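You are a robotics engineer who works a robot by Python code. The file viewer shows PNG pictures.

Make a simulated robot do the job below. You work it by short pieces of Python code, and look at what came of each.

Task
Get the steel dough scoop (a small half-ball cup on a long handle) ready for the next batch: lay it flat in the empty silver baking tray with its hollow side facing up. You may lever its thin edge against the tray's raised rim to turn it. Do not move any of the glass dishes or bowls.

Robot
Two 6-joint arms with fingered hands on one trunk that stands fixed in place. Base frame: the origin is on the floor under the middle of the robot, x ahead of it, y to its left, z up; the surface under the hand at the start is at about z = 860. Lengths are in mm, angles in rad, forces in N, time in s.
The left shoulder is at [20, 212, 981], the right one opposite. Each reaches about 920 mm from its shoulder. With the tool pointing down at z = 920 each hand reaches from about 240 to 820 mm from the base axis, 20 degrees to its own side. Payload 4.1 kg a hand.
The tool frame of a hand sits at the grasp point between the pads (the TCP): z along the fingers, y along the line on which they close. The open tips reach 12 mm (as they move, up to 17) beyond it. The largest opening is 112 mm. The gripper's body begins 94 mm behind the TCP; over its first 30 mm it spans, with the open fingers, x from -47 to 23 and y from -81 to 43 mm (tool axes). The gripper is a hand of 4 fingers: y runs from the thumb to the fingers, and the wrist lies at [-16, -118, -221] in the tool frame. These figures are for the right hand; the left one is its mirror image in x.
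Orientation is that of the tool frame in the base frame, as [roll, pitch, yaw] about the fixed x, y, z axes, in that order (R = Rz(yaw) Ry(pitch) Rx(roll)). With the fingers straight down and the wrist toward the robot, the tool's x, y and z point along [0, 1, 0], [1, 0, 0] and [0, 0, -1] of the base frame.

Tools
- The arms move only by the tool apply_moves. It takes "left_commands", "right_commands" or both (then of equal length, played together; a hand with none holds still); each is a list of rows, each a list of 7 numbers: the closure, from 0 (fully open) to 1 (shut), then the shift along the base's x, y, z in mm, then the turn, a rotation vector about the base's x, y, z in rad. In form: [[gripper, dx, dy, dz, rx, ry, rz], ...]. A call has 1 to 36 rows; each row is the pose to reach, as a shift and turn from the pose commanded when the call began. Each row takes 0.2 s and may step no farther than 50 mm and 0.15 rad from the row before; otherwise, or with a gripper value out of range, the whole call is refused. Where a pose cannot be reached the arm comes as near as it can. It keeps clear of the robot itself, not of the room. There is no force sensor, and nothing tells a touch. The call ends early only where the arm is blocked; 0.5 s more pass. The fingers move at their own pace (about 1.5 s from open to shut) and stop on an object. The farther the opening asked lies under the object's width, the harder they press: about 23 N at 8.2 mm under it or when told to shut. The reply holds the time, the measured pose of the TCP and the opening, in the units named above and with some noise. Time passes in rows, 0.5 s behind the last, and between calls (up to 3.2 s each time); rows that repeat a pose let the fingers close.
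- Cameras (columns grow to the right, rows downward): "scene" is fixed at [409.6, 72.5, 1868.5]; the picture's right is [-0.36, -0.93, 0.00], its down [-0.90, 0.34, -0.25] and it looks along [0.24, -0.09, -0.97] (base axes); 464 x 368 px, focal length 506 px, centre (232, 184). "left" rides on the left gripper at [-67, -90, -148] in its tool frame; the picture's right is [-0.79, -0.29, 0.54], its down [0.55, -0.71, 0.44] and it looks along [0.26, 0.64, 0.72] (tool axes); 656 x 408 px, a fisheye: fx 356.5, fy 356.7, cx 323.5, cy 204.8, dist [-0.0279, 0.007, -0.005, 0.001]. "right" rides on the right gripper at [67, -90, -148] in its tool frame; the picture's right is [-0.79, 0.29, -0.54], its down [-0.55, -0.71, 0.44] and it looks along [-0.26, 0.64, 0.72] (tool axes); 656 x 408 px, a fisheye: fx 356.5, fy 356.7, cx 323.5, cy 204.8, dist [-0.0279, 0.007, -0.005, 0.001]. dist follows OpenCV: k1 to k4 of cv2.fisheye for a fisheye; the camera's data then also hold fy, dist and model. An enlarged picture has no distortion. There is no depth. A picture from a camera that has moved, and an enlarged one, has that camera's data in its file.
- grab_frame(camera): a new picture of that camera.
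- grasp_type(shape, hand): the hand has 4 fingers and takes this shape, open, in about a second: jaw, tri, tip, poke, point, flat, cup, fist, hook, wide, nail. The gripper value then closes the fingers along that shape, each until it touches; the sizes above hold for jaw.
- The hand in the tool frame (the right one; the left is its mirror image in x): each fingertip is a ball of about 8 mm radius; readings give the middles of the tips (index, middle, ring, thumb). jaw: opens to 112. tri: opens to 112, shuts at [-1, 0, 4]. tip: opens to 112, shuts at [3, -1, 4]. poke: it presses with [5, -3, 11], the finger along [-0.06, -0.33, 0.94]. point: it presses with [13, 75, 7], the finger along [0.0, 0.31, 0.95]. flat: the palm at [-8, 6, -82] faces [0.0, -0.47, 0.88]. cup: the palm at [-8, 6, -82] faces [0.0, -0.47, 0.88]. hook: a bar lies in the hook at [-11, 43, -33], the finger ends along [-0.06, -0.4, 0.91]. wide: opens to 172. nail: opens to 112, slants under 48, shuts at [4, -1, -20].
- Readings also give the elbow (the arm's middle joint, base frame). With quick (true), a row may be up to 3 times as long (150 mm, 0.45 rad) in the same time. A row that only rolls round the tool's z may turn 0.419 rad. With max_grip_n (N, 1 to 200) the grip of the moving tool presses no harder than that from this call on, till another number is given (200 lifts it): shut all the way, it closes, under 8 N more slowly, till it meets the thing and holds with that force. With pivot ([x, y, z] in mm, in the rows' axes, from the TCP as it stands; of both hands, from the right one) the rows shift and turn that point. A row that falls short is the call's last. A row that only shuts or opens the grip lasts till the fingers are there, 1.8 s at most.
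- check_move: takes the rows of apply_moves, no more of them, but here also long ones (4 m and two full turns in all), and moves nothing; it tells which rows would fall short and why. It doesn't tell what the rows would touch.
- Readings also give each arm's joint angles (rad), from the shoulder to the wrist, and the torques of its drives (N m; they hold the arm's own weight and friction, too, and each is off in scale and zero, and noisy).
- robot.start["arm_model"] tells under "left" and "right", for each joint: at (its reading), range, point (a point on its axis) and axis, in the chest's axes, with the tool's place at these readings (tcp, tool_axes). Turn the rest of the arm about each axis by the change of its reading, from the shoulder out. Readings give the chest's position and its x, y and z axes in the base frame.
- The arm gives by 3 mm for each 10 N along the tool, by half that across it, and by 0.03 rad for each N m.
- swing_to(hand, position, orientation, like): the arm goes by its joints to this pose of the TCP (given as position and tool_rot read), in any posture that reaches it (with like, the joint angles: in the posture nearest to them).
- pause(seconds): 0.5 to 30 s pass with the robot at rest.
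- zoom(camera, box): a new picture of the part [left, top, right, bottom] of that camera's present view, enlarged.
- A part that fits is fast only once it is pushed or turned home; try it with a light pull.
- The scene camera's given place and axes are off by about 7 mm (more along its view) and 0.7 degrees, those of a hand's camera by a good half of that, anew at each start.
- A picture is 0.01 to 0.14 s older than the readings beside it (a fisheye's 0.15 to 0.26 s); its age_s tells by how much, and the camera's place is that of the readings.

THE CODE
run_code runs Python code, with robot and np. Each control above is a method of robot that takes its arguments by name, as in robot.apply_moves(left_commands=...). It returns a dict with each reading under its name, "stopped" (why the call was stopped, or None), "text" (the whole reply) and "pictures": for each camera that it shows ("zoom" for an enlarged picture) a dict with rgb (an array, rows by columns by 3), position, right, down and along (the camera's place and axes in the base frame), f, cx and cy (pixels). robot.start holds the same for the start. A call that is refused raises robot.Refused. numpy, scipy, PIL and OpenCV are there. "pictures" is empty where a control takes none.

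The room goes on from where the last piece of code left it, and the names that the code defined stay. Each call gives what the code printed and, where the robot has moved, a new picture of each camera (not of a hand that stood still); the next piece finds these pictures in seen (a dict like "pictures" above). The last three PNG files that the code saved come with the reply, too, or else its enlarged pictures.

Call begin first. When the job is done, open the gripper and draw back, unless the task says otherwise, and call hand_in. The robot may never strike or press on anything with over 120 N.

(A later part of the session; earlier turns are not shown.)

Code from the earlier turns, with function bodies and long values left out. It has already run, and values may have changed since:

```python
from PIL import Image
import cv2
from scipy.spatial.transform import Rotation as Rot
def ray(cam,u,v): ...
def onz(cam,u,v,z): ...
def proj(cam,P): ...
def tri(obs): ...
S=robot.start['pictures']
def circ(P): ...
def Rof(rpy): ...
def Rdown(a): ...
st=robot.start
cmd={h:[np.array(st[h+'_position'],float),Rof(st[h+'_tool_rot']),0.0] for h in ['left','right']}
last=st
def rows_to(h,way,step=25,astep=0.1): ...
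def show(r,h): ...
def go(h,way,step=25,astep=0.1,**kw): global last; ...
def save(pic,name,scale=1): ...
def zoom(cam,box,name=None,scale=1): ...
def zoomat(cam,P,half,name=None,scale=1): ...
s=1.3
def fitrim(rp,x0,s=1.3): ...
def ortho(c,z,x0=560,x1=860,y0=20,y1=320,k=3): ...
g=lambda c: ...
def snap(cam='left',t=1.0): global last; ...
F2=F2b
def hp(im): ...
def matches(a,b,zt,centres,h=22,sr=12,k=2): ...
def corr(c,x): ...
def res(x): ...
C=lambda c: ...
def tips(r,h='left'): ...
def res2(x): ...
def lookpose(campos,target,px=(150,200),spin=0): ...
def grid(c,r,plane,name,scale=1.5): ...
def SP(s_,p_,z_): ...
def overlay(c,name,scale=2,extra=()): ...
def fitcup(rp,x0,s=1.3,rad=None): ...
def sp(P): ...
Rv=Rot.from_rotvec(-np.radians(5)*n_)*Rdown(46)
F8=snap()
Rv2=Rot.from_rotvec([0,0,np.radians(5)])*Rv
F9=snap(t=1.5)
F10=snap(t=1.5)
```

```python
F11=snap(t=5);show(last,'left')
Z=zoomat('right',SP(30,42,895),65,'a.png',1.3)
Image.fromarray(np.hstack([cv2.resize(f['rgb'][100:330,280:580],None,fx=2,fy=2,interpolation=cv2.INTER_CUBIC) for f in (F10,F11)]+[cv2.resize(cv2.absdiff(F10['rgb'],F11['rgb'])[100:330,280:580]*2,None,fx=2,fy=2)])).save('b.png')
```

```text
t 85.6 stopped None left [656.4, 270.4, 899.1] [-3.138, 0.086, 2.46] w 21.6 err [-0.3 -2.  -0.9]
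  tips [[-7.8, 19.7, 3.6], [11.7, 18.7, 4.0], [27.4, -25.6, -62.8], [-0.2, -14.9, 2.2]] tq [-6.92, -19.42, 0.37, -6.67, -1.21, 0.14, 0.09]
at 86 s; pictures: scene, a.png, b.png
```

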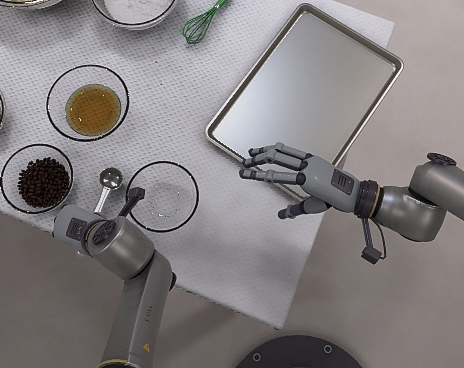

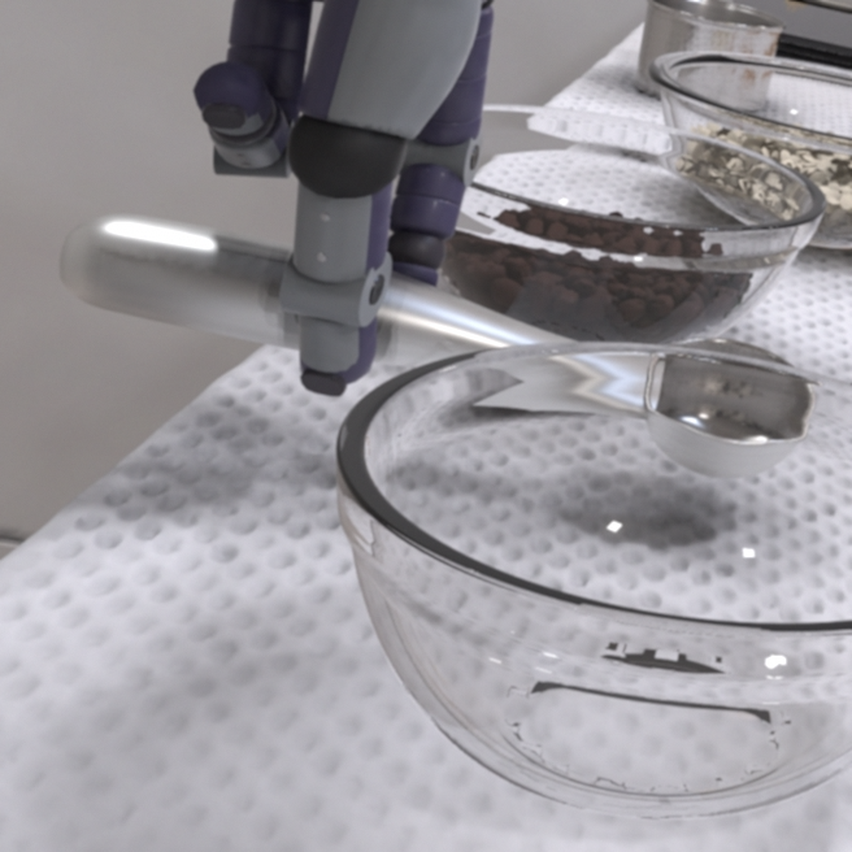

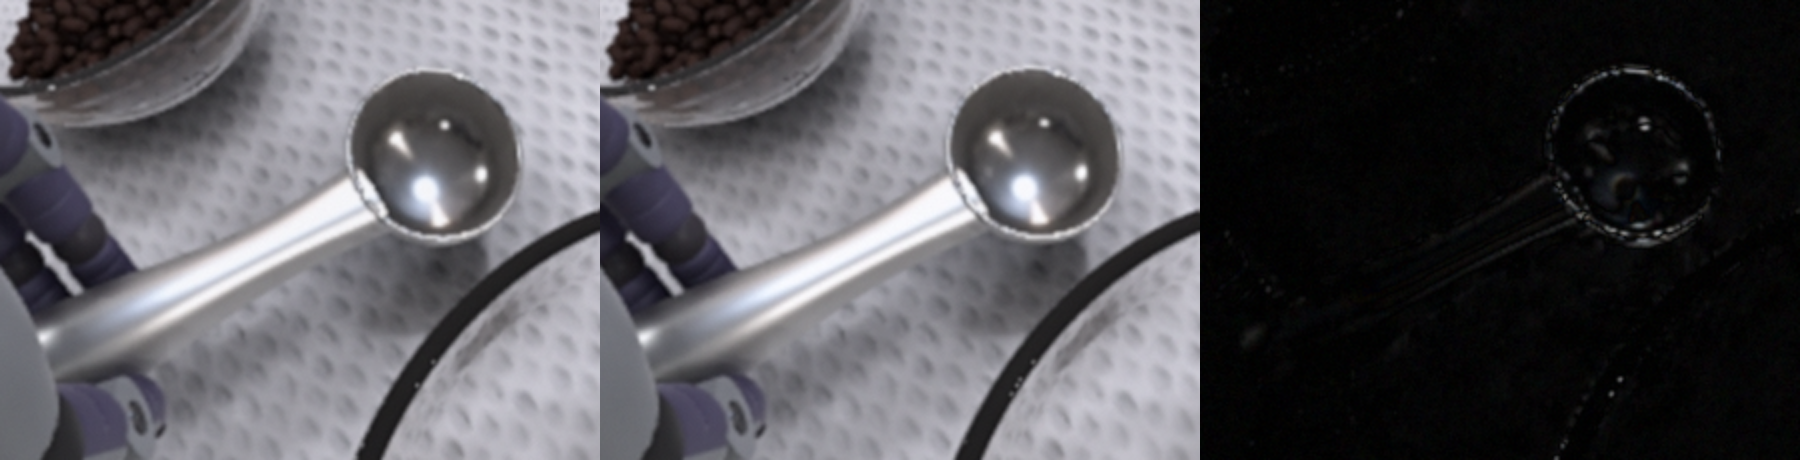

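```python
P,R=lookpose((480,-520,1120),(740,-180,880),spin=-0.2);print(P,R.as_matrix().T.round(2))
r=go('right',[(cmd['right'][0]+[-10,-100,50],None,0),(P,R,0)],step=30)
p0,R0,_=cmd['left']
for T,yaw in [((735,-182),33),((715,-175),33),((700,-175),33),((725,-170),15),((720,-165),0),((740,-185),0),((740,-185),15),((770,-200),-20),((760,-170),-56)]:
    R=Rdown(yaw);rv=(R*R0.inv()).as_rotvec()
    c=robot.check_move(left_commands=[[1,0,0,75,0,0,0],[1,*(np.r_[T,960]-p0),*rv],[1,*(np.r_[T,876]-p0),*rv]])
    print(T,yaw,c['text'].split('\n')[0])
```

```text
[ 623.51796004 -475.38519696 1010.88943912] [[-0.44  0.82  0.37]
 [ 0.86  0.28  0.42]
 [ 0.24  0.5  -0.83]]
t 89.2 stopped None right [625.1, -476.1, 1008.5] [2.669, -0.375, 2.07] w 111.8 err [ 1.6 -0.7 -2.4]
  tips [[11.7, 63.3, 3.5], [-11.0, 64.0, 4.0], [-33.8, 64.5, -0.4], [-0.4, -63.6, 1.9]] tq [-9.37, -24.18, 0.06, -6.35, 1.4, -0.4, -0.02]
(735, -182) 33 left hand would fall short: row 2, 3 (row 2: the arm is stretched; short by 186.0 mm and 0.14 rad; no clear posture reaches the last pose from here)
(715, -175) 33 left hand would fall short: row 2, 3 (row 2: the arm is stretched; short by 156.0 mm and 0.122 rad; no clear posture reaches the last pose from here)
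(700, -175) 33 left hand would fall short: row 2, 3 (row 2: the arm is stretched; short by 139.0 mm and 0.105 rad; no clear posture reaches the last pose from here; it does with the tool turned by [-0.436, -0.279, 0.0] rad about the base axes)
(725, -170) 15 left hand would fall short: row 2, 3 (row 2: the arm is stretched; short by 125.0 mm and 0.175 rad; no clear posture reaches the last pose from here; it does with the tool turned by [-0.262, -0.454, 0.0] rad about the base axes)
(720, -165) 0 left hand would fall short: row 2, 3 (row 2: the arm is stretched; short by 85.0 mm and 0.175 rad; no clear posture reaches the last pose from here; it does with the tool turned by [0.0, -0.524, 0.0] rad about the base axes)
(740, -185) 0 left hand would fall short: row 2, 3 (row 2: the arm is stretched; short by 131.0 mm and 0.244 rad; no clear posture reaches the last pose from here; it does with the tool turned by [-0.367, -0.367, 0.0] rad about the base axes)
(740, -185) 15 left hand would fall short: row 2, 3 (row 2: the arm is stretched; short by 159.0 mm and 0.209 rad; no clear posture reaches the last pose from here)
(770, -200) -20 left hand would fall short: row 2, 3 (row 2: the arm is stretched; short by 162.0 mm and 0.401 rad; no clear posture reaches the last pose from here)
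(760, -170) -56 left hand would fall short: row 2, 3 (row 2: the arm is stretched; short by 138.0 mm and 0.576 rad; no clear posture reaches the last pose from here)
at 89 s; pictures: scene, right
```

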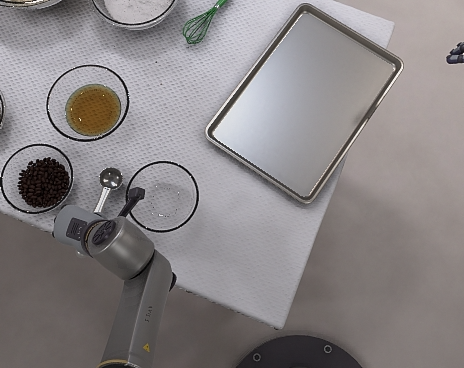

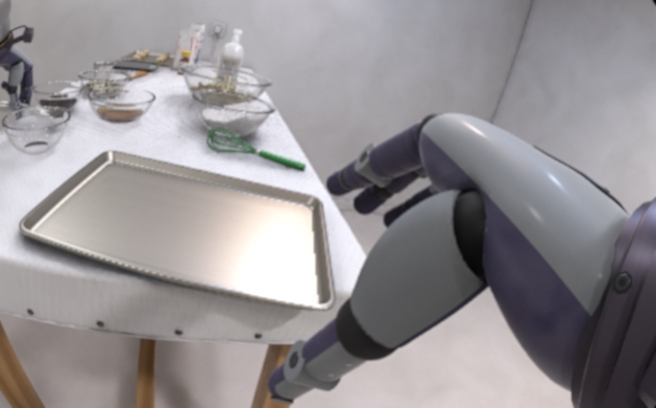

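```python
r=go('left',[(SP(-14,40,930),Rv2,1),(SP(-14,40,970),Rv2,1)],step=8)
F12=snap();B12=zoom('left',[440,120,556,236],'a.png',1.3)
for h,tg in (('left',[((520,15),28)]),('right',[((520,15),28),((735,-182),33),((745,-200),33),((760,-215),33),((720,-215),33),((745,-200),20)])):
    p0,R0,_=cmd[h]
    for T,yaw in tg:
        R=Rdown(yaw);rv=(R*R0.inv()).as_rotvec()
        c=robot.check_move(**{h+'_commands':[[1,*(np.r_[T,960]-p0),*rv],[1,*(np.r_[T,872]-p0),*rv]]})
        print(h,T,yaw,c['text'].split('\n')[0])
```

```text
t 91.4 stopped None left [655.0, 272.9, 970.2] [-3.138, 0.086, 2.46] w 21.6 err [-0.2 -0.9  0.2]
  tips [[-8.1, 19.0, 4.1], [11.7, 18.7, 4.0], [27.4, -25.6, -62.8], [-0.2, -14.9, 2.2]] tq [-6.64, -18.61, 0.04, -6.67, -1.42, -0.01, 0.08]
left (520, 15) 28 every row is in reach
right (520, 15) 28 every row is in reach
right (735, -182) 33 every row is in reach
right (745, -200) 33 right hand would fall short: row 1 (row 1: the arm is stretched; short by 20.0 mm and 0.035 rad; another posture of the arm reaches the last pose)
right (760, -215) 33 right hand would fall short: row 1, 2 (row 1: the arm is stretched; short by 60.0 mm and 0.122 rad; no clear posture reaches the last pose from here; it does with the tool turned by [0.14, -0.227, 0.0] rad about the base axes)
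right (720, -215) 33 every row is in reach
right (745, -200) 20 every row is in reach
at 92 s; pictures: scene, left, a.png
```

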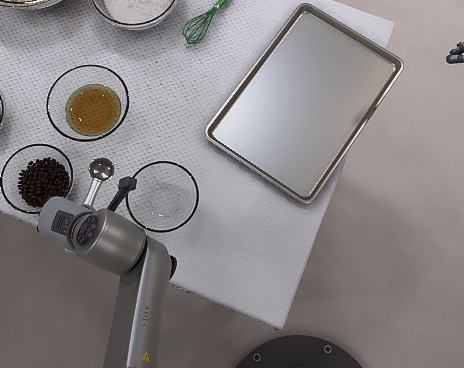

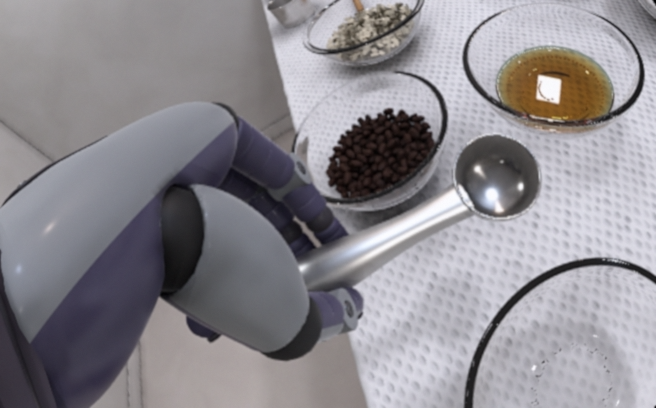

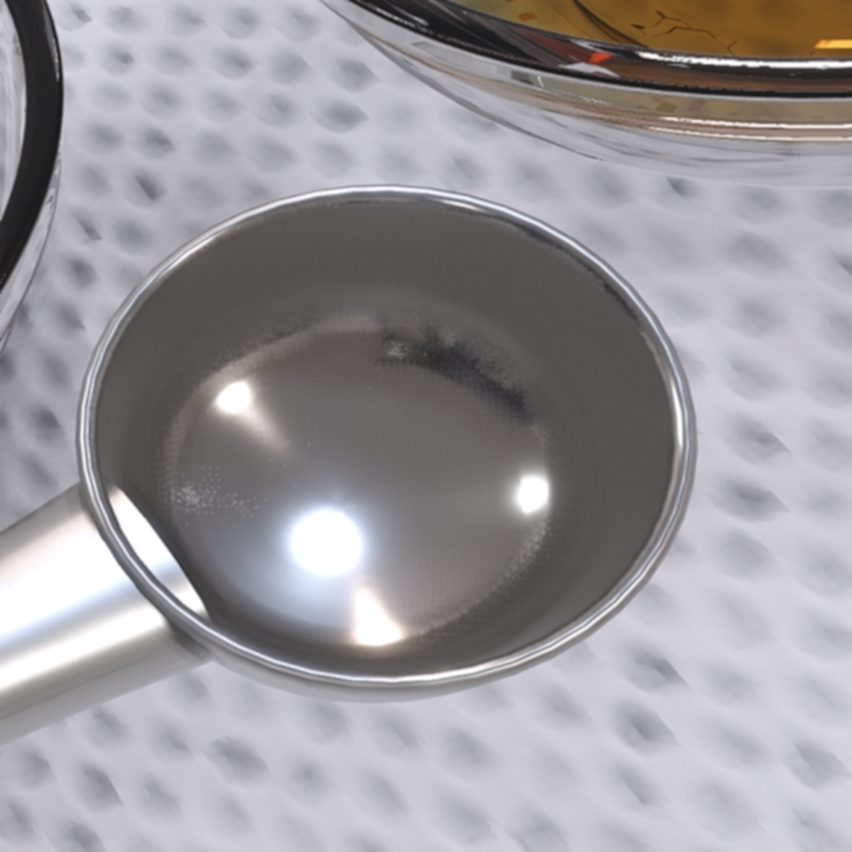

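```python
cp=[(C(B12),[(86,440),(115,335),(200,243),(300,200),(400,191),(520,220),(620,288),(680,390),(686,450),(650,560),(560,640),(450,677),(350,680),(240,648),(150,585),(100,510)])]
Pc=cmd['left'][0]+Rv2.apply([-98,2,-3])
x,e=fitcup(cp,Pc,rad=22.87);Rt=Rof(last['left_tool_rot']);pt=np.array(last['left_position'])
nrm=np.r_[x[3:5],1];nrm/=np.linalg.norm(nrm)
cupT=Rt.inv().apply(x[:3]-pt);nT=Rt.inv().apply(nrm)
a2=np.radians(51);print(x.round(2),e,cupT.round(1),nT.round(3),'pitch,roll',np.degrees(np.arctan([x[3:5]@[np.sin(a2),-np.cos(a2)],x[3:5]@[np.cos(a2),np.sin(a2)]])).round(1))
def Rl(yaw,lean=0,roll=0):
    a=np.radians(yaw);n=np.array([np.cos(a),np.sin(a),0]);d=np.array([np.sin(a),-np.cos(a),0])
    return Rot.from_rotvec(-np.radians(roll)*d)*Rot.from_rotvec(-np.radians(lean)*n)*Rdown(yaw)
r=go('left',[((650,262,975),Rl(50,7),1),((640,240,978),Rl(48,9),1),((535,40,975),Rl(29,11),1),((520,15,965),Rl(28,11),1)],step=12,astep=0.04)
F13=snap()
```

```text
[ 7.3455e+02  2.1435e+02  9.6433e+02 -1.0000e-01 -2.5000e-01  2.2870e+01] 0.0922427209188852 [-96.9   3.9  13.2] [-0.159 -0.257 -0.953] pitch,roll [  4.5 -14.8]
t 98.2 stopped None left [518.2, 14.5, 964.9] [3.14, 0.193, 2.056] w 21.1 err [-1.8 -0.5 -0.1]
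  tips [[-7.6, 19.5, 3.8], [11.7, 18.7, 4.0], [27.4, -25.6, -62.8], [-0.4, -14.3, 2.4]] tq [-4.47, -14.47, 0.34, -6.58, -1.03, 0.19, 0.04]
at 99 s; pictures: scene, left
```

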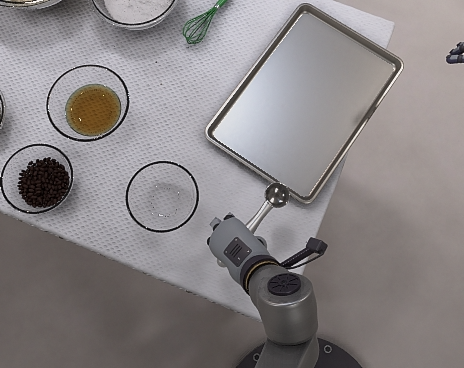

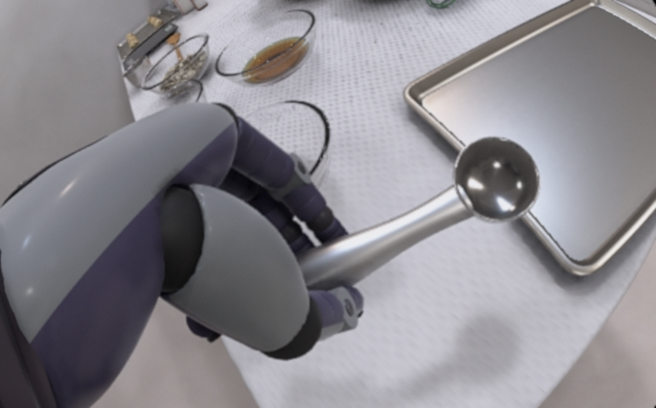

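```python
P,R=lookpose((420,-360,1060),(540,-10,880),spin=-0.3);print(P)
r=go('right',[(P,R,0)],step=30)
Rp=Rl(28,12,6)
print(Rp.apply(nT).round(3),Rp.apply(cupT).round(1),Rp.apply(np.array(last['left_fingertips'])).round(1))
r=go('left',[((518,20,890),Rp,1)],step=10,astep=0.04)
F13=snap();Z=zoomat('right',(535,-15,885),60,'a.png',1.3)
```

```text
[ 536.66150462 -269.44677034  947.38025955]
t 101.2 stopped None right [536.3, -269.0, 944.2] [2.676, -0.516, 2.314] w 111.8 err [-0.4  0.4 -3.2]
  tips [[11.7, 63.3, 3.5], [-11.0, 64.0, 4.0], [-33.8, 64.5, -0.4], [-0.4, -63.6, 1.9]] tq [-7.83, -19.46, 0.12, -5.13, 1.47, 0.64, -0.05]
[-0.157 -0.035  0.987] [ 49.9 -83.9   6.8] [[ 20.8   1.7  -4.2]
 [ 10.9  17.8  -8.3]
 [-36.   26.   58.1]
 [-12.3  -7.6  -0.8]]
t 103.2 stopped None left [517.7, 18.8, 891.2] [-3.032, 0.211, 2.081] w 21.1 err [-0.3 -1.2  1.2]
  tips [[-7.6, 19.5, 3.8], [11.7, 18.7, 4.0], [27.4, -25.6, -62.8], [-0.5, -14.4, 2.1]] tq [-4.93, -15.22, 0.33, -6.14, -0.88, 0.22, 0.1]
at 104 s; pictures: scene, right, left, a.png
```

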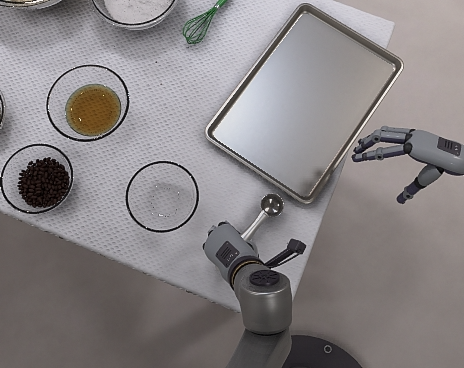

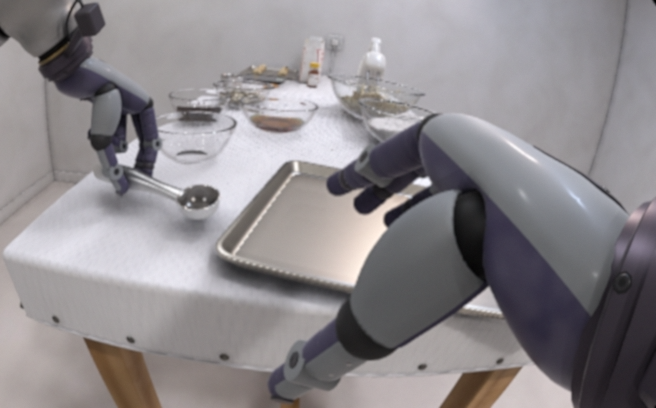

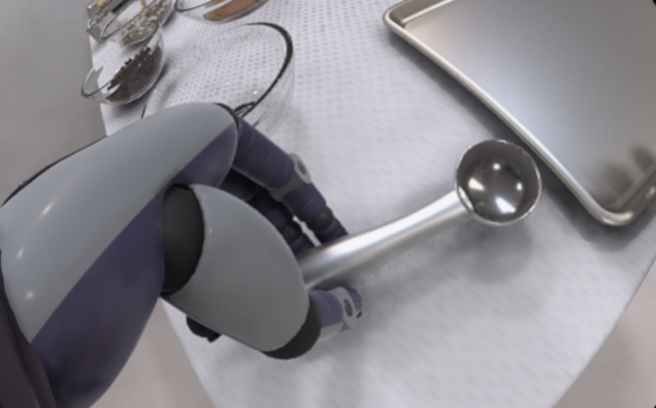

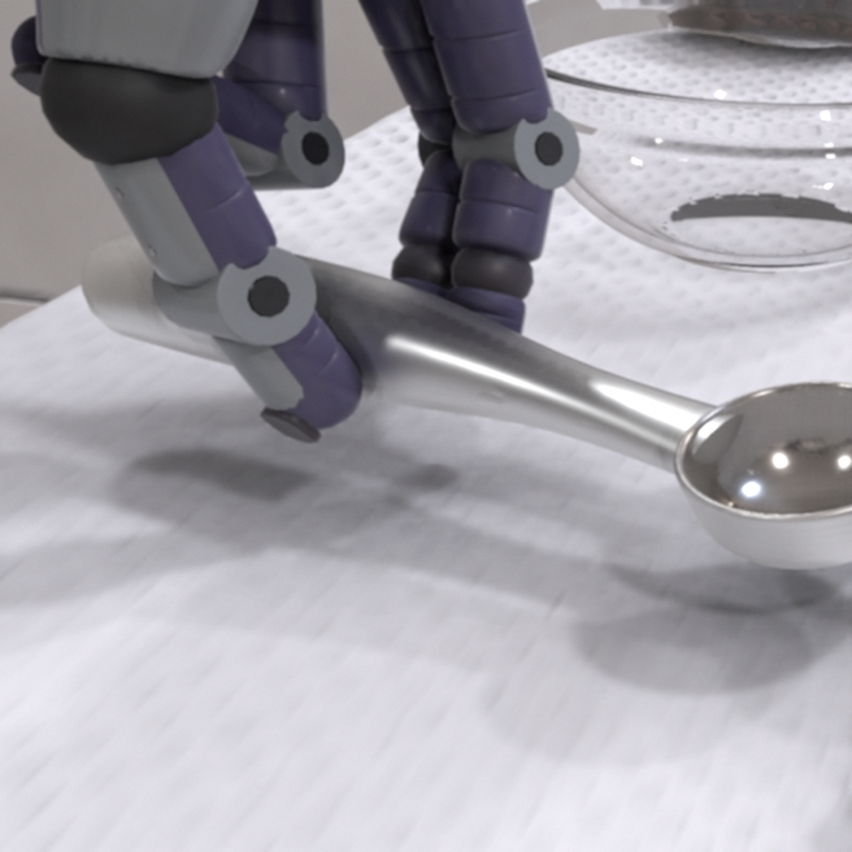

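```python
Rp=Rl(28,10,5)
r=go('left',[((518,20,880),Rp,1)],step=3,astep=0.04)
for zz in (878,876.5,875,873.5):
    r=go('left',[((518,20,zz),Rp,1)],step=4)
    if r['left_position'][2]-zz>1.3: break
F13=snap();show(last,'left');Z=zoomat('right',(535,-15,875),65,'a.png',1.3)
```

```text
t 105.2 stopped None left [518.1, 18.9, 878.5] [-3.055, 0.175, 2.077] w 21.1 err [ 0.1 -1.1 -1.5]
  tips [[-7.6, 19.5, 3.8], [11.7, 18.7, 4.0], [27.4, -25.6, -62.8], [-0.5, -14.4, 2.1]] tq [-5.06, -15.72, 0.47, -5.5, -0.89, 0.32, 0.1]
t 105.9 stopped None left [518.6, 20.1, 877.9] [-3.053, 0.177, 2.077] w 20.7 err [ 0.6  0.1 -0.1]
  tips [[-7.6, 19.5, 3.8], [11.7, 18.7, 4.0], [27.4, -25.6, -62.8], [-0.5, -14.4, 2.1]] tq [-5.56, -16.07, 0.43, -5.17, -0.88, 0.47, 0.11]
t 106.4 stopped None left [518.2, 18.9, 877.1] [-3.055, 0.177, 2.077] w 21.3 err [ 0.2 -1.1  0.6]
  tips [[-7.6, 19.5, 3.8], [11.7, 18.7, 4.0], [27.4, -25.6, -62.8], [-0.5, -14.4, 2.1]] tq [-4.56, -14.07, 0.25, -4.88, -0.69, 0.31, 0.09]
t 107.0 stopped None left [518.3, 19.0, 876.8] [-3.059, 0.177, 2.074] w 21.6 err [ 0.3 -1.   1.8]
  tips [[-7.6, 19.5, 3.8], [11.2, 19.2, 3.2], [27.4, -25.6, -62.8], [-1.2, -13.5, 2.4]] tq [-3.96, -13.5, 0.29, -3.16, -0.2, 0.29, -0.01]
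t 108.0 stopped None left [518.2, 19.0, 876.7] [-3.059, 0.177, 2.074] w 21.7 err [ 0.2 -1.   1.7]
  tips [[-7.6, 19.5, 3.8], [11.2, 19.2, 3.2], [27.4, -25.6, -62.8], [-1.2, -13.5, 2.4]] tq [-4.02, -13.07, 0.23, -3.42, -0.21, 0.28, -0.02]
at 108 s; pictures: scene, left, a.png
```

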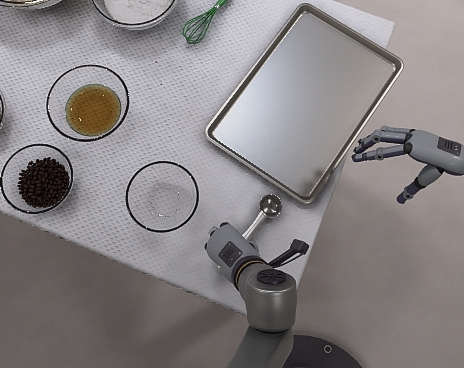

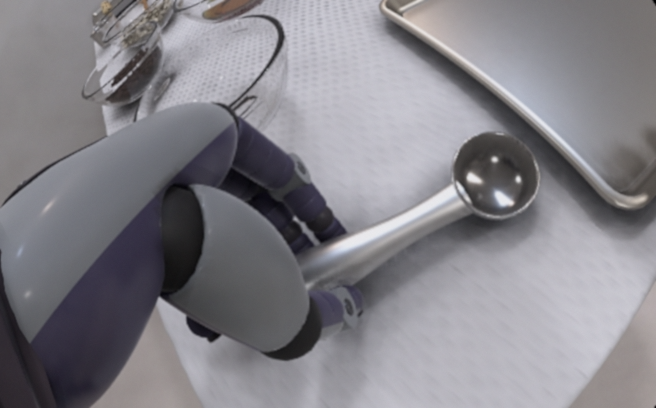

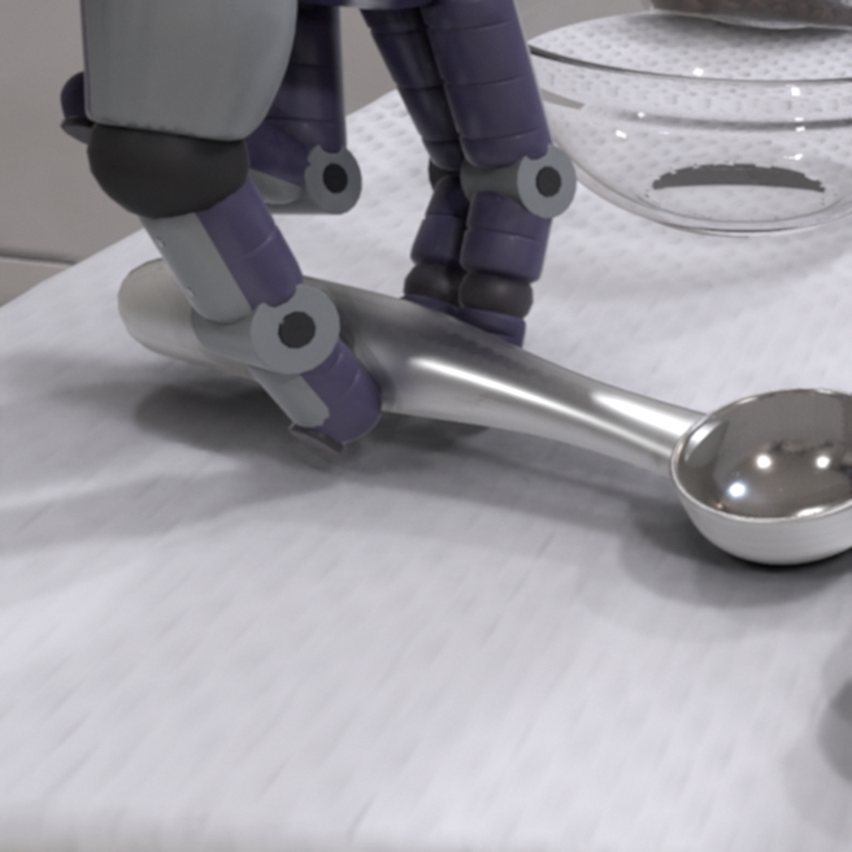

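```python
r=go('left',[((518,20,876.8),Rp,1),(None,None,0.84),(None,None,0.8),(None,None,0.76),(None,None,0.72),(None,None,0.68),(None,None,0.62),(None,None,0.55)],step=4)
F14=snap(t=2);show(last,'left');Z=zoomat('right',(535,-15,875),70,'a.png',1.3)
B14=zoom('left',[440,120,556,236],'b.png',1.3)
```

```text
t 110.9 stopped None left [517.4, 20.5, 878.8] [-3.06, 0.175, 2.077] w 52.6 err [-0.6  0.5  2. ]
  tips [[-9.7, 33.3, 3.6], [10.8, 36.4, 3.2], [26.8, -21.1, -44.7], [0.3, -35.3, 2.8]] tq [-3.87, -12.91, 0.24, -4.05, -0.28, 0.29, 0.01]
t 112.9 stopped None left [518.3, 20.9, 878.2] [-3.061, 0.177, 2.075] w 52.7 err [0.3 0.9 1.4]
  tips [[-9.7, 33.3, 3.6], [11.8, 36.2, 3.7], [26.8, -21.1, -44.7], [0.3, -35.3, 2.8]] tq [-4.71, -12.78, 0.19, -3.74, -0.36, -0.19, 0.05]
at 113 s; pictures: scene, left, a.png, b.png
```

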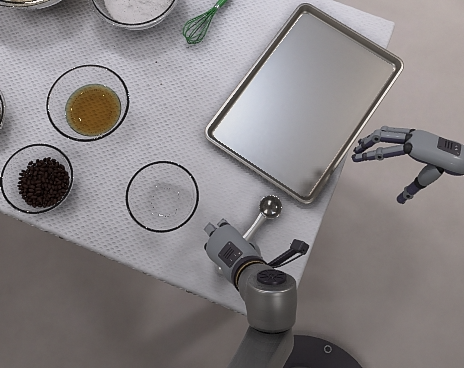

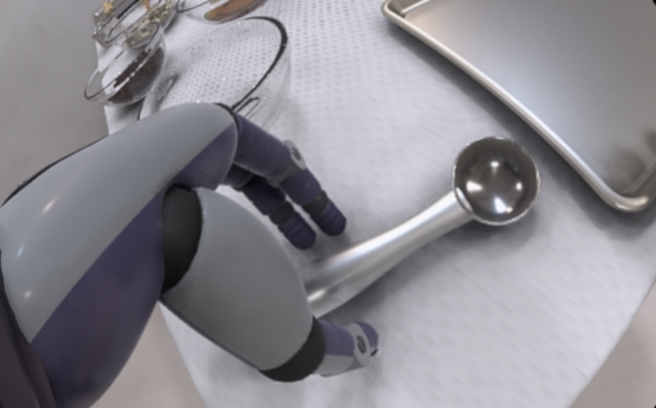

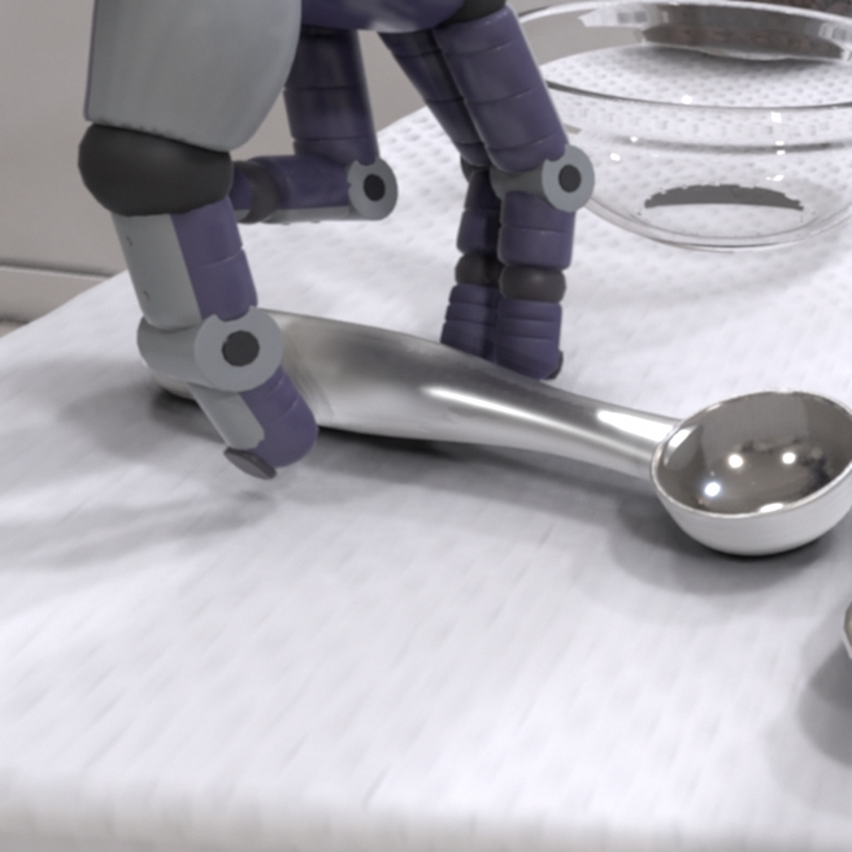

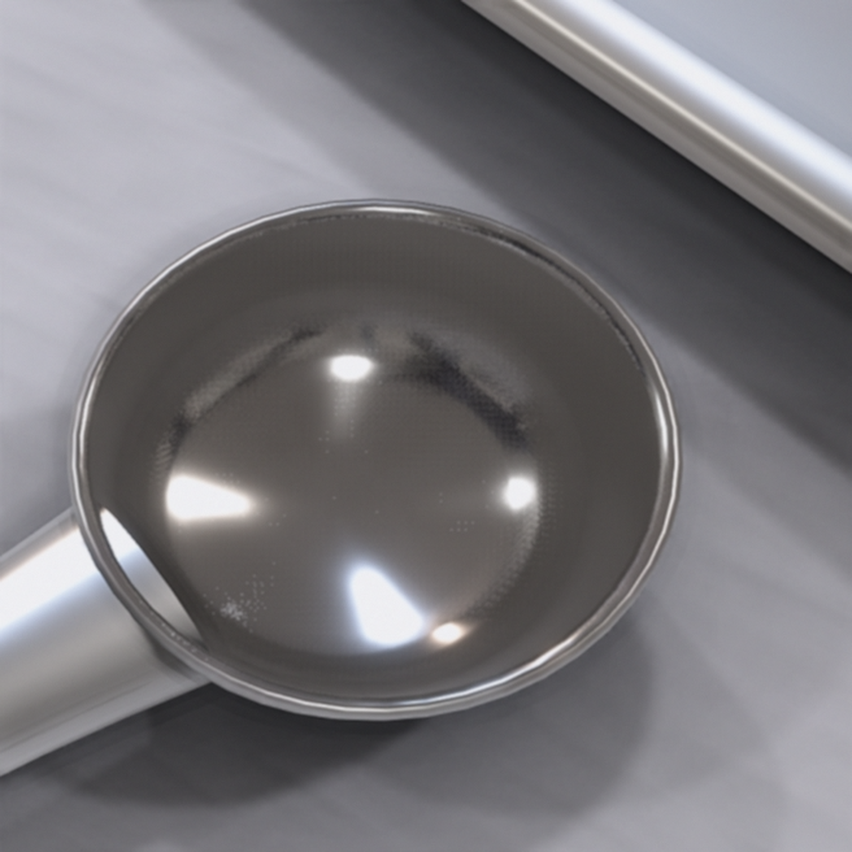

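```python
r=go('left',[((515,24,900),Rp,0.55),((505,40,975),Rl(15),0.55)],step=10)
F15=snap();A15=zoomat('left',(535,-10,875),150,'a.png',1.3);B15=zoomat('left',(565,-65,880),45,'b.png',1.3)
Image.fromarray(ortho(C(F15),872,440,640,-120,110,k=4)).save('c.png')
```

```text
t 115.5 stopped None left [505.1, 40.0, 974.4] [-3.138, 0.0, 1.831] w 51.0 err [ 0.1  0.  -0.6]
  tips [[-9.7, 33.3, 3.6], [11.2, 32.8, 4.1], [26.8, -21.1, -44.7], [0.3, -35.3, 2.8]] tq [-4.55, -12.85, 0.2, -6.65, -0.98, 0.25, 0.0]
at 116 s; pictures: scene, left, a.png, b.png, c.png
```

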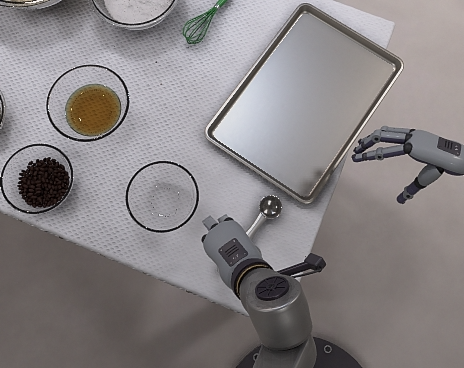

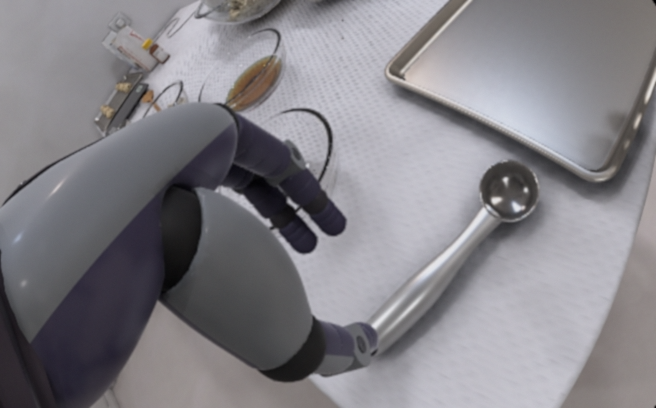

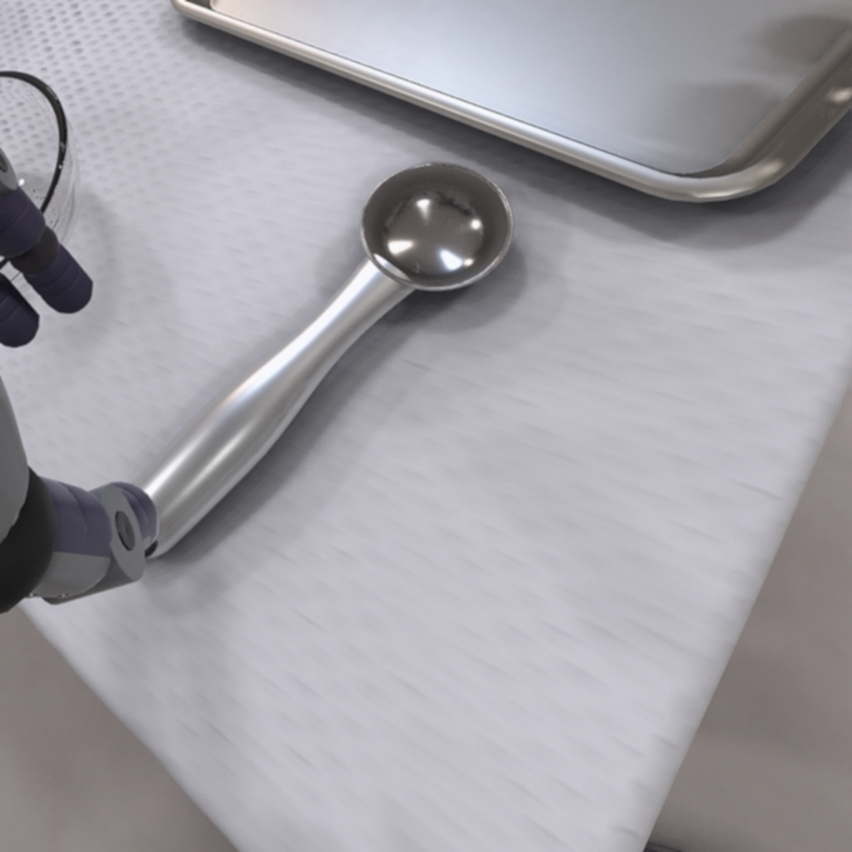

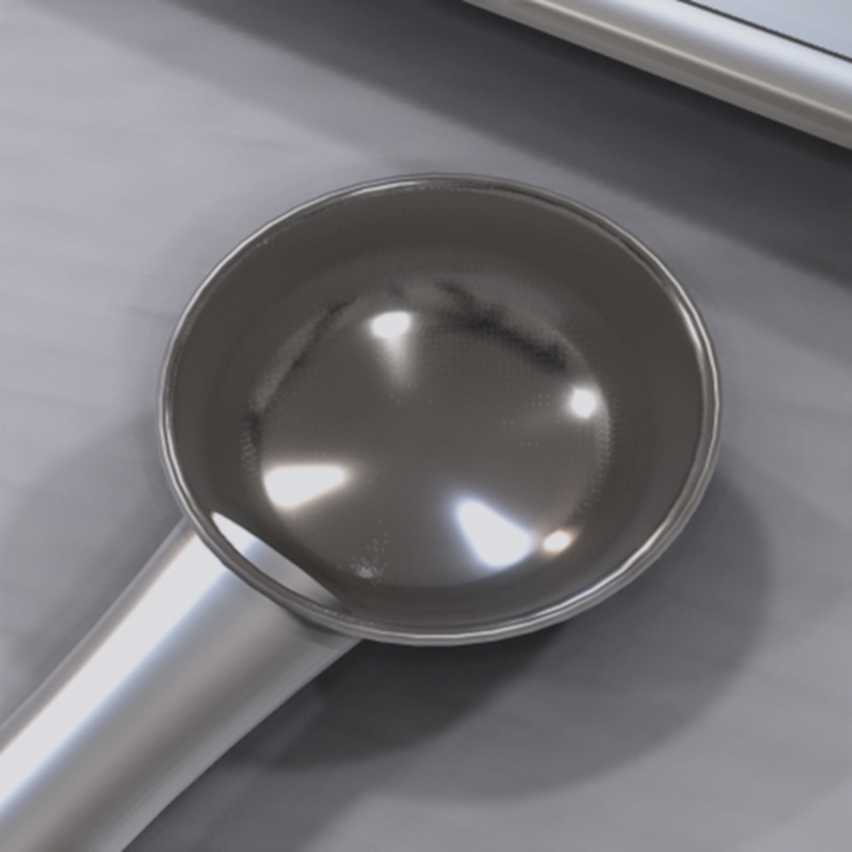

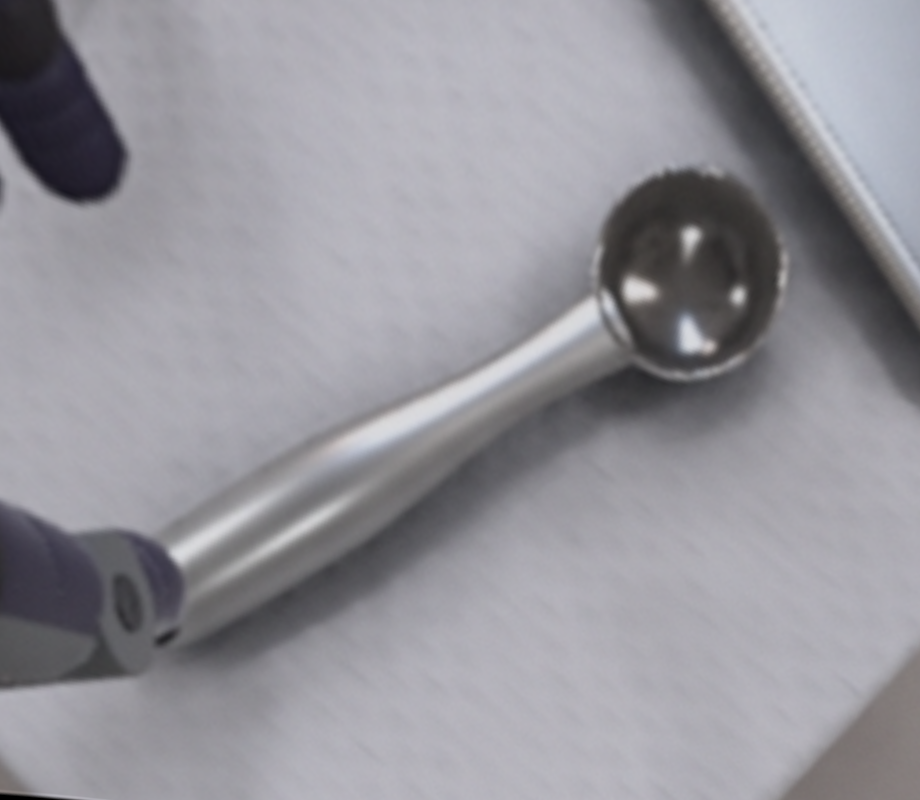

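```python
cp=[(C(B14),[(78,460),(105,350),(190,260),(290,217),(390,207),(510,235),(610,302),(665,400),(673,470),(635,580),(550,665),(440,707),(340,708),(230,678),(140,610),(92,530)]),
(C(B15),[(165,410),(190,310),(270,225),(370,186),(460,180),(570,205),(660,270),(708,360),(708,450),(660,545),(570,610),(450,639),(350,627),(250,577),(190,505)])]
x,e=fitcup(cp,[565,-62,881]);print(x.round(2),e)
CUP=x[:3]
for zz in (870,872,874):
    M=[]
    for (a1,a2) in [((150,482),(198,522)),((232,392),(278,437)),((312,322),(342,354))]:
        P1=onz(C(A15),a1[0]/s,a1[1]/s,zz);P2=onz(C(A15),a2[0]/s,a2[1]/s,zz);M.append((P1+P2)/2)
    print(zz,np.round(M,1).tolist(),np.degrees(np.arctan2(*(M[2]-M[0])[[1,0]])),np.degrees(np.arctan2(*(CUP-M[0])[[1,0]])))
a2=np.radians(30);print('pitch,roll',np.degrees(np.arctan([x[3:5]@[np.sin(a2),-np.cos(a2)],x[3:5]@[np.cos(a2),np.sin(a2)]])).round(1))
print('K1',tri([(C(F15),390,73),(C(F14),387,8),(C(F2),535,33)]))
print('K2',tri([(C(F15),600,177),(C(F14),630,206)]))
```

```text
[ 5.7074e+02 -6.3030e+01  8.7097e+02 -2.6000e-01 -6.0000e-02  2.4040e+01] 0.49334196171346245
870 [[495.9, 56.7, 870.0], [520.6, 18.5, 870.0], [541.5, -14.8, 870.0]] -57.479868057984504 -57.9839854030276
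872 [[495.4, 55.9, 872.0], [519.9, 18.0, 872.0], [540.6, -15.0, 872.0]] -57.47986805798445 -57.656322107025744
874 [[495.0, 55.1, 874.0], [519.3, 17.5, 874.0], [539.8, -15.2, 874.0]] -57.47986805798445 -57.32667569259464
pitch,roll [ -4.7 -14.2]
K1 (array([767.6,   1.2, 867. ]), [1.0, 0.7, 0.7])
K2 (array([ 538.9, -126.3,  895.2]), [1.7, 1.7])
at 116 s; pictures: none, as the robot has not moved
```

```python
x,e=fitcup(cp,[565,-62,881],rad=22.87);CUP=x[:3];print(x.round(2),e)
def lookL(campos,target,px=(500,200),spin=0):
    c=S['left'];R0=Rof(st['left_tool_rot']);_,d0=ray(c,*px)
    d=np.array(target,float)-campos;d/=np.linalg.norm(d)
    ax=np.cross(d0,d);ang=np.arctan2(np.linalg.norm(ax),d0@d)
    R=Rot.from_rotvec(d*spin)*Rot.from_rotvec(ax/np.linalg.norm(ax)*ang)*R0
    return np.array(campos)-R.apply([-67,-90,-148]),R
P,R=lookL((400,330,1110),(540,-10,880),spin=0.3);print(P,R.as_matrix().T.round(2))
r=go('left',[((500,100,1030),Rl(10),0.55),(P,R,0.55)],step=25)
a=np.radians(32.5);n2=np.array([np.cos(a),np.sin(a),0]);d2=np.array([np.sin(a),-np.cos(a),0])
H0=np.array([519.9,18.0,0]);print('cup s,p',(CUP-H0)@d2,(CUP-H0)@n2)
def SQ(s_,p_,z_): return H0+s_*d2+p_*n2+[0,0,z_]
def sq(P): P=np.array(P)-H0;return np.array([P@d2,P@n2,P[2]]).round(1)
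r=go('right',[(cmd['right'][0]+[0,20,50],None,0),(SQ(0,0,990),Rl(32.5),0)],step=25)
r=robot.grasp_type(shape='tri',hand='right');cmd['right'][2]=0
r=go('right',[(None,None,0.55),(SQ(0,0,915),Rl(32.5),0.55)],step=12)
F16=snap();show(last,'right')
Z=zoomat('left',SQ(10,0,900),70);overlay_tips=tips(last,'right')
im=cv2.resize(Z['rgb'],None,fx=1.3,fy=1.3,interpolation=cv2.INTER_CUBIC)
for T in list(overlay_tips)+[SQ(s_,0,872) for s_ in range(-60,61,20)]+[CUP]: cv2.circle(im,tuple((proj(C(Z),T)[0]*1.3).astype(int).tolist()),3,(255,255,0),-1)
Image.fromarray(im).save('a.png')
```

```text
[ 5.6610e+02 -6.2210e+01  8.7893e+02 -2.9000e-01 -4.0000e-02  2.2880e+01] 0.5698738061408406
[519.52015154 258.78300281 986.9712526 ] [[ 0.55  0.72 -0.43]
 [ 0.83 -0.44  0.33]
 [ 0.05 -0.54 -0.84]]
t 119.9 stopped None left [521.4, 258.2, 985.1] [2.764, 0.44, 0.918] w 51.0 err [ 1.9 -0.6 -1.9]
  tips [[-9.7, 33.3, 3.6], [11.2, 32.8, 4.1], [26.8, -21.1, -44.7], [0.3, -35.3, 2.8]] tq [-5.38, -16.46, 0.38, -5.8, 0.83, 0.4, 0.08]
cup s,p 92.47184298550081 -4.128175931988584
t 123.1 stopped None right [521.0, 15.4, 988.9] [3.139, -0.002, 2.134] w 111.8 err [ 1.1 -2.6 -1.1]
  tips [[11.7, 63.3, 3.5], [-11.0, 64.0, 4.0], [-33.8, 64.5, -0.4], [-0.4, -63.6, 1.9]] tq [-6.24, -15.2, -0.03, -6.59, -1.36, -1.16, 0.01]
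t 127.2 stopped None right [519.5, 17.1, 913.4] [3.137, -0.004, 2.134] w 50.8 err [-0.4 -0.9 -1.6]
  tips [[9.1, 32.9, 3.4], [-10.8, 32.2, 4.0], [-27.0, -22.2, -45.3], [0.5, -34.2, 3.2]] tq [-6.88, -15.5, 0.19, -5.6, -0.67, -0.45, 0.05]
t 128.2 stopped None right [519.5, 17.2, 913.6] [3.138, -0.003, 2.136] w 50.8 err [-0.4 -0.8 -1.4]
  tips [[9.1, 32.9, 3.4], [-10.8, 32.2, 4.0], [-27.0, -22.2, -45.3], [0.5, -34.2, 3.2]] tq [-7.33, -15.88, 0.05, -6.06, -0.61, -0.37, 0.03]
at 128 s; pictures: scene, right, left, a.png
```

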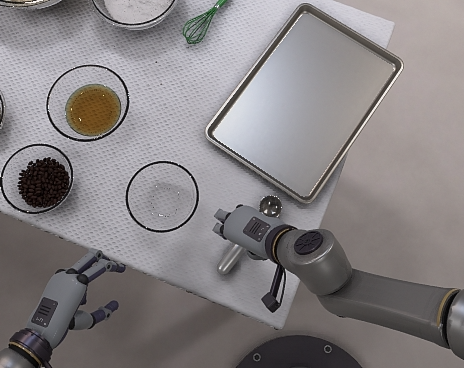

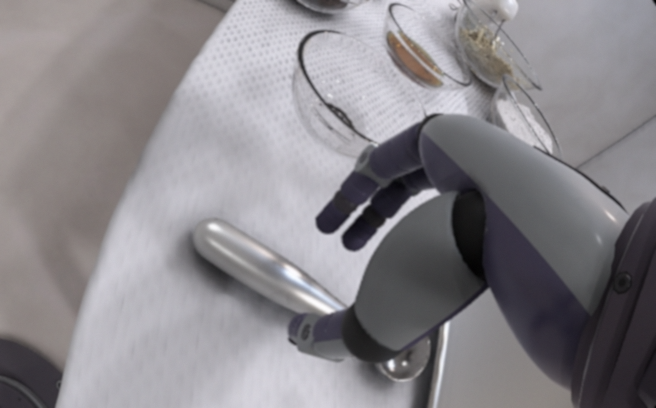

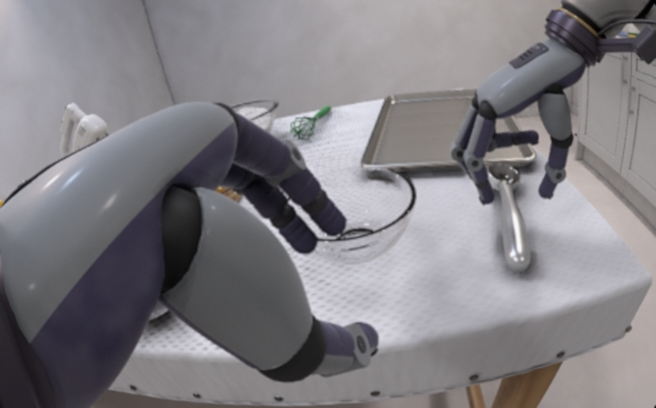

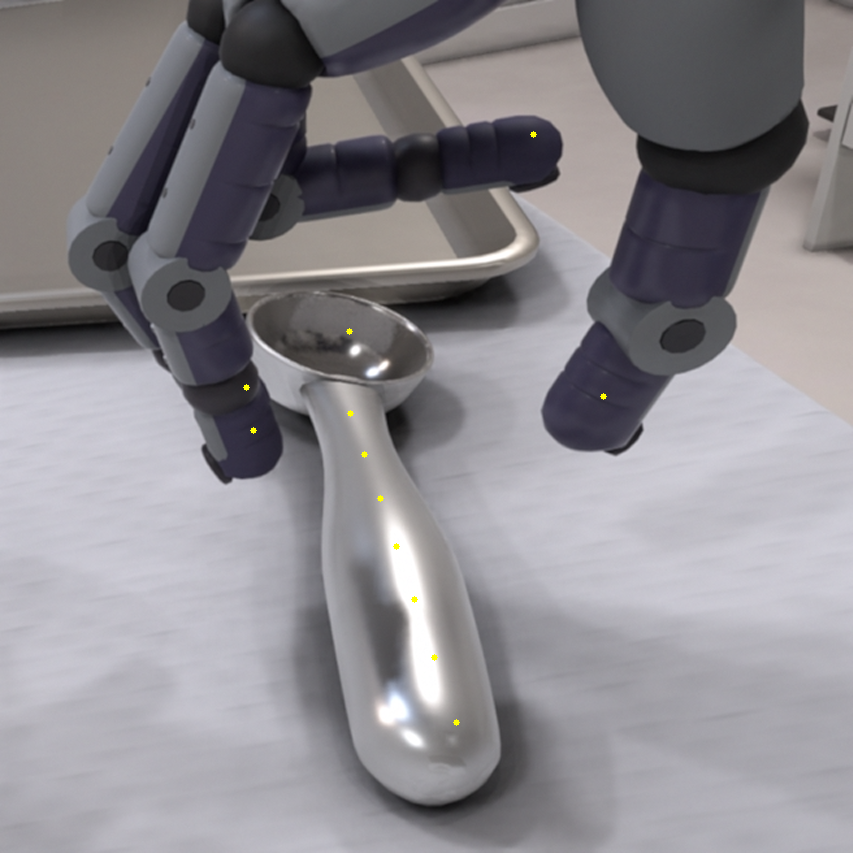

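```python
Rq=Rl(31.5)
r=go('right',[(SQ(2,0.5,885),Rq,0.58),(SQ(2,0.5,877),Rq,0.58)],step=6)
for zz in (875.5,874):
    r=go('right',[(SQ(2,0.5,zz),Rq,0.58)],step=4)
    if r['right_position'][2]-zz>1.3: break
snap();show(last,'right');print([sq(t).tolist() for t in tips(last,'right')])
Z=zoomat('left',SQ(10,0,885),55,'a.png',1.3)
```

```text
t 130.1 stopped None right [520.7, 17.5, 876.0] [3.14, -0.002, 2.116] w 47.7 err [-0.7  0.9 -1. ]
  tips [[8.6, 31.0, 4.2], [-11.2, 30.1, 4.7], [-27.0, -22.2, -45.3], [-0.6, -33.6, 3.0]] tq [-7.62, -16.6, 0.19, -5.6, -0.34, 0.08, 0.05]
t 130.7 stopped None right [519.5, 15.6, 874.7] [3.139, -0.001, 2.117] w 47.7 err [-1.9 -1.  -0.8]
  tips [[8.6, 31.0, 4.2], [-11.2, 30.1, 4.7], [-27.0, -22.2, -45.3], [-0.6, -33.6, 3.0]] tq [-7.47, -17.0, 0.17, -5.45, -0.34, 0.24, 0.04]
t 131.1 stopped None right [520.7, 15.4, 873.5] [3.139, -0.001, 2.117] w 47.7 err [-0.7 -1.2 -0.5]
  tips [[8.6, 31.0, 4.2], [-11.2, 30.1, 4.7], [-27.0, -22.2, -45.3], [-0.6, -33.6, 3.0]] tq [-7.42, -16.51, -0.06, -5.63, -0.34, 0.1, 0.06]
t 132.1 stopped None right [520.6, 15.4, 873.5] [3.139, -0.001, 2.117] w 47.7 err [-0.8 -1.2 -0.5]
  tips [[8.6, 31.0, 4.2], [-11.2, 30.1, 4.7], [-27.0, -22.2, -45.3], [-0.6, -33.6, 3.0]] tq [-7.66, -16.65, 0.18, -5.37, -0.23, 0.25, 0.04]
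[[-5.4, 30.4, 869.4], [14.4, 29.1, 868.9], [29.1, -23.7, 918.7], [2.5, -34.4, 870.4]]
at 132 s; pictures: scene, right, a.png
```

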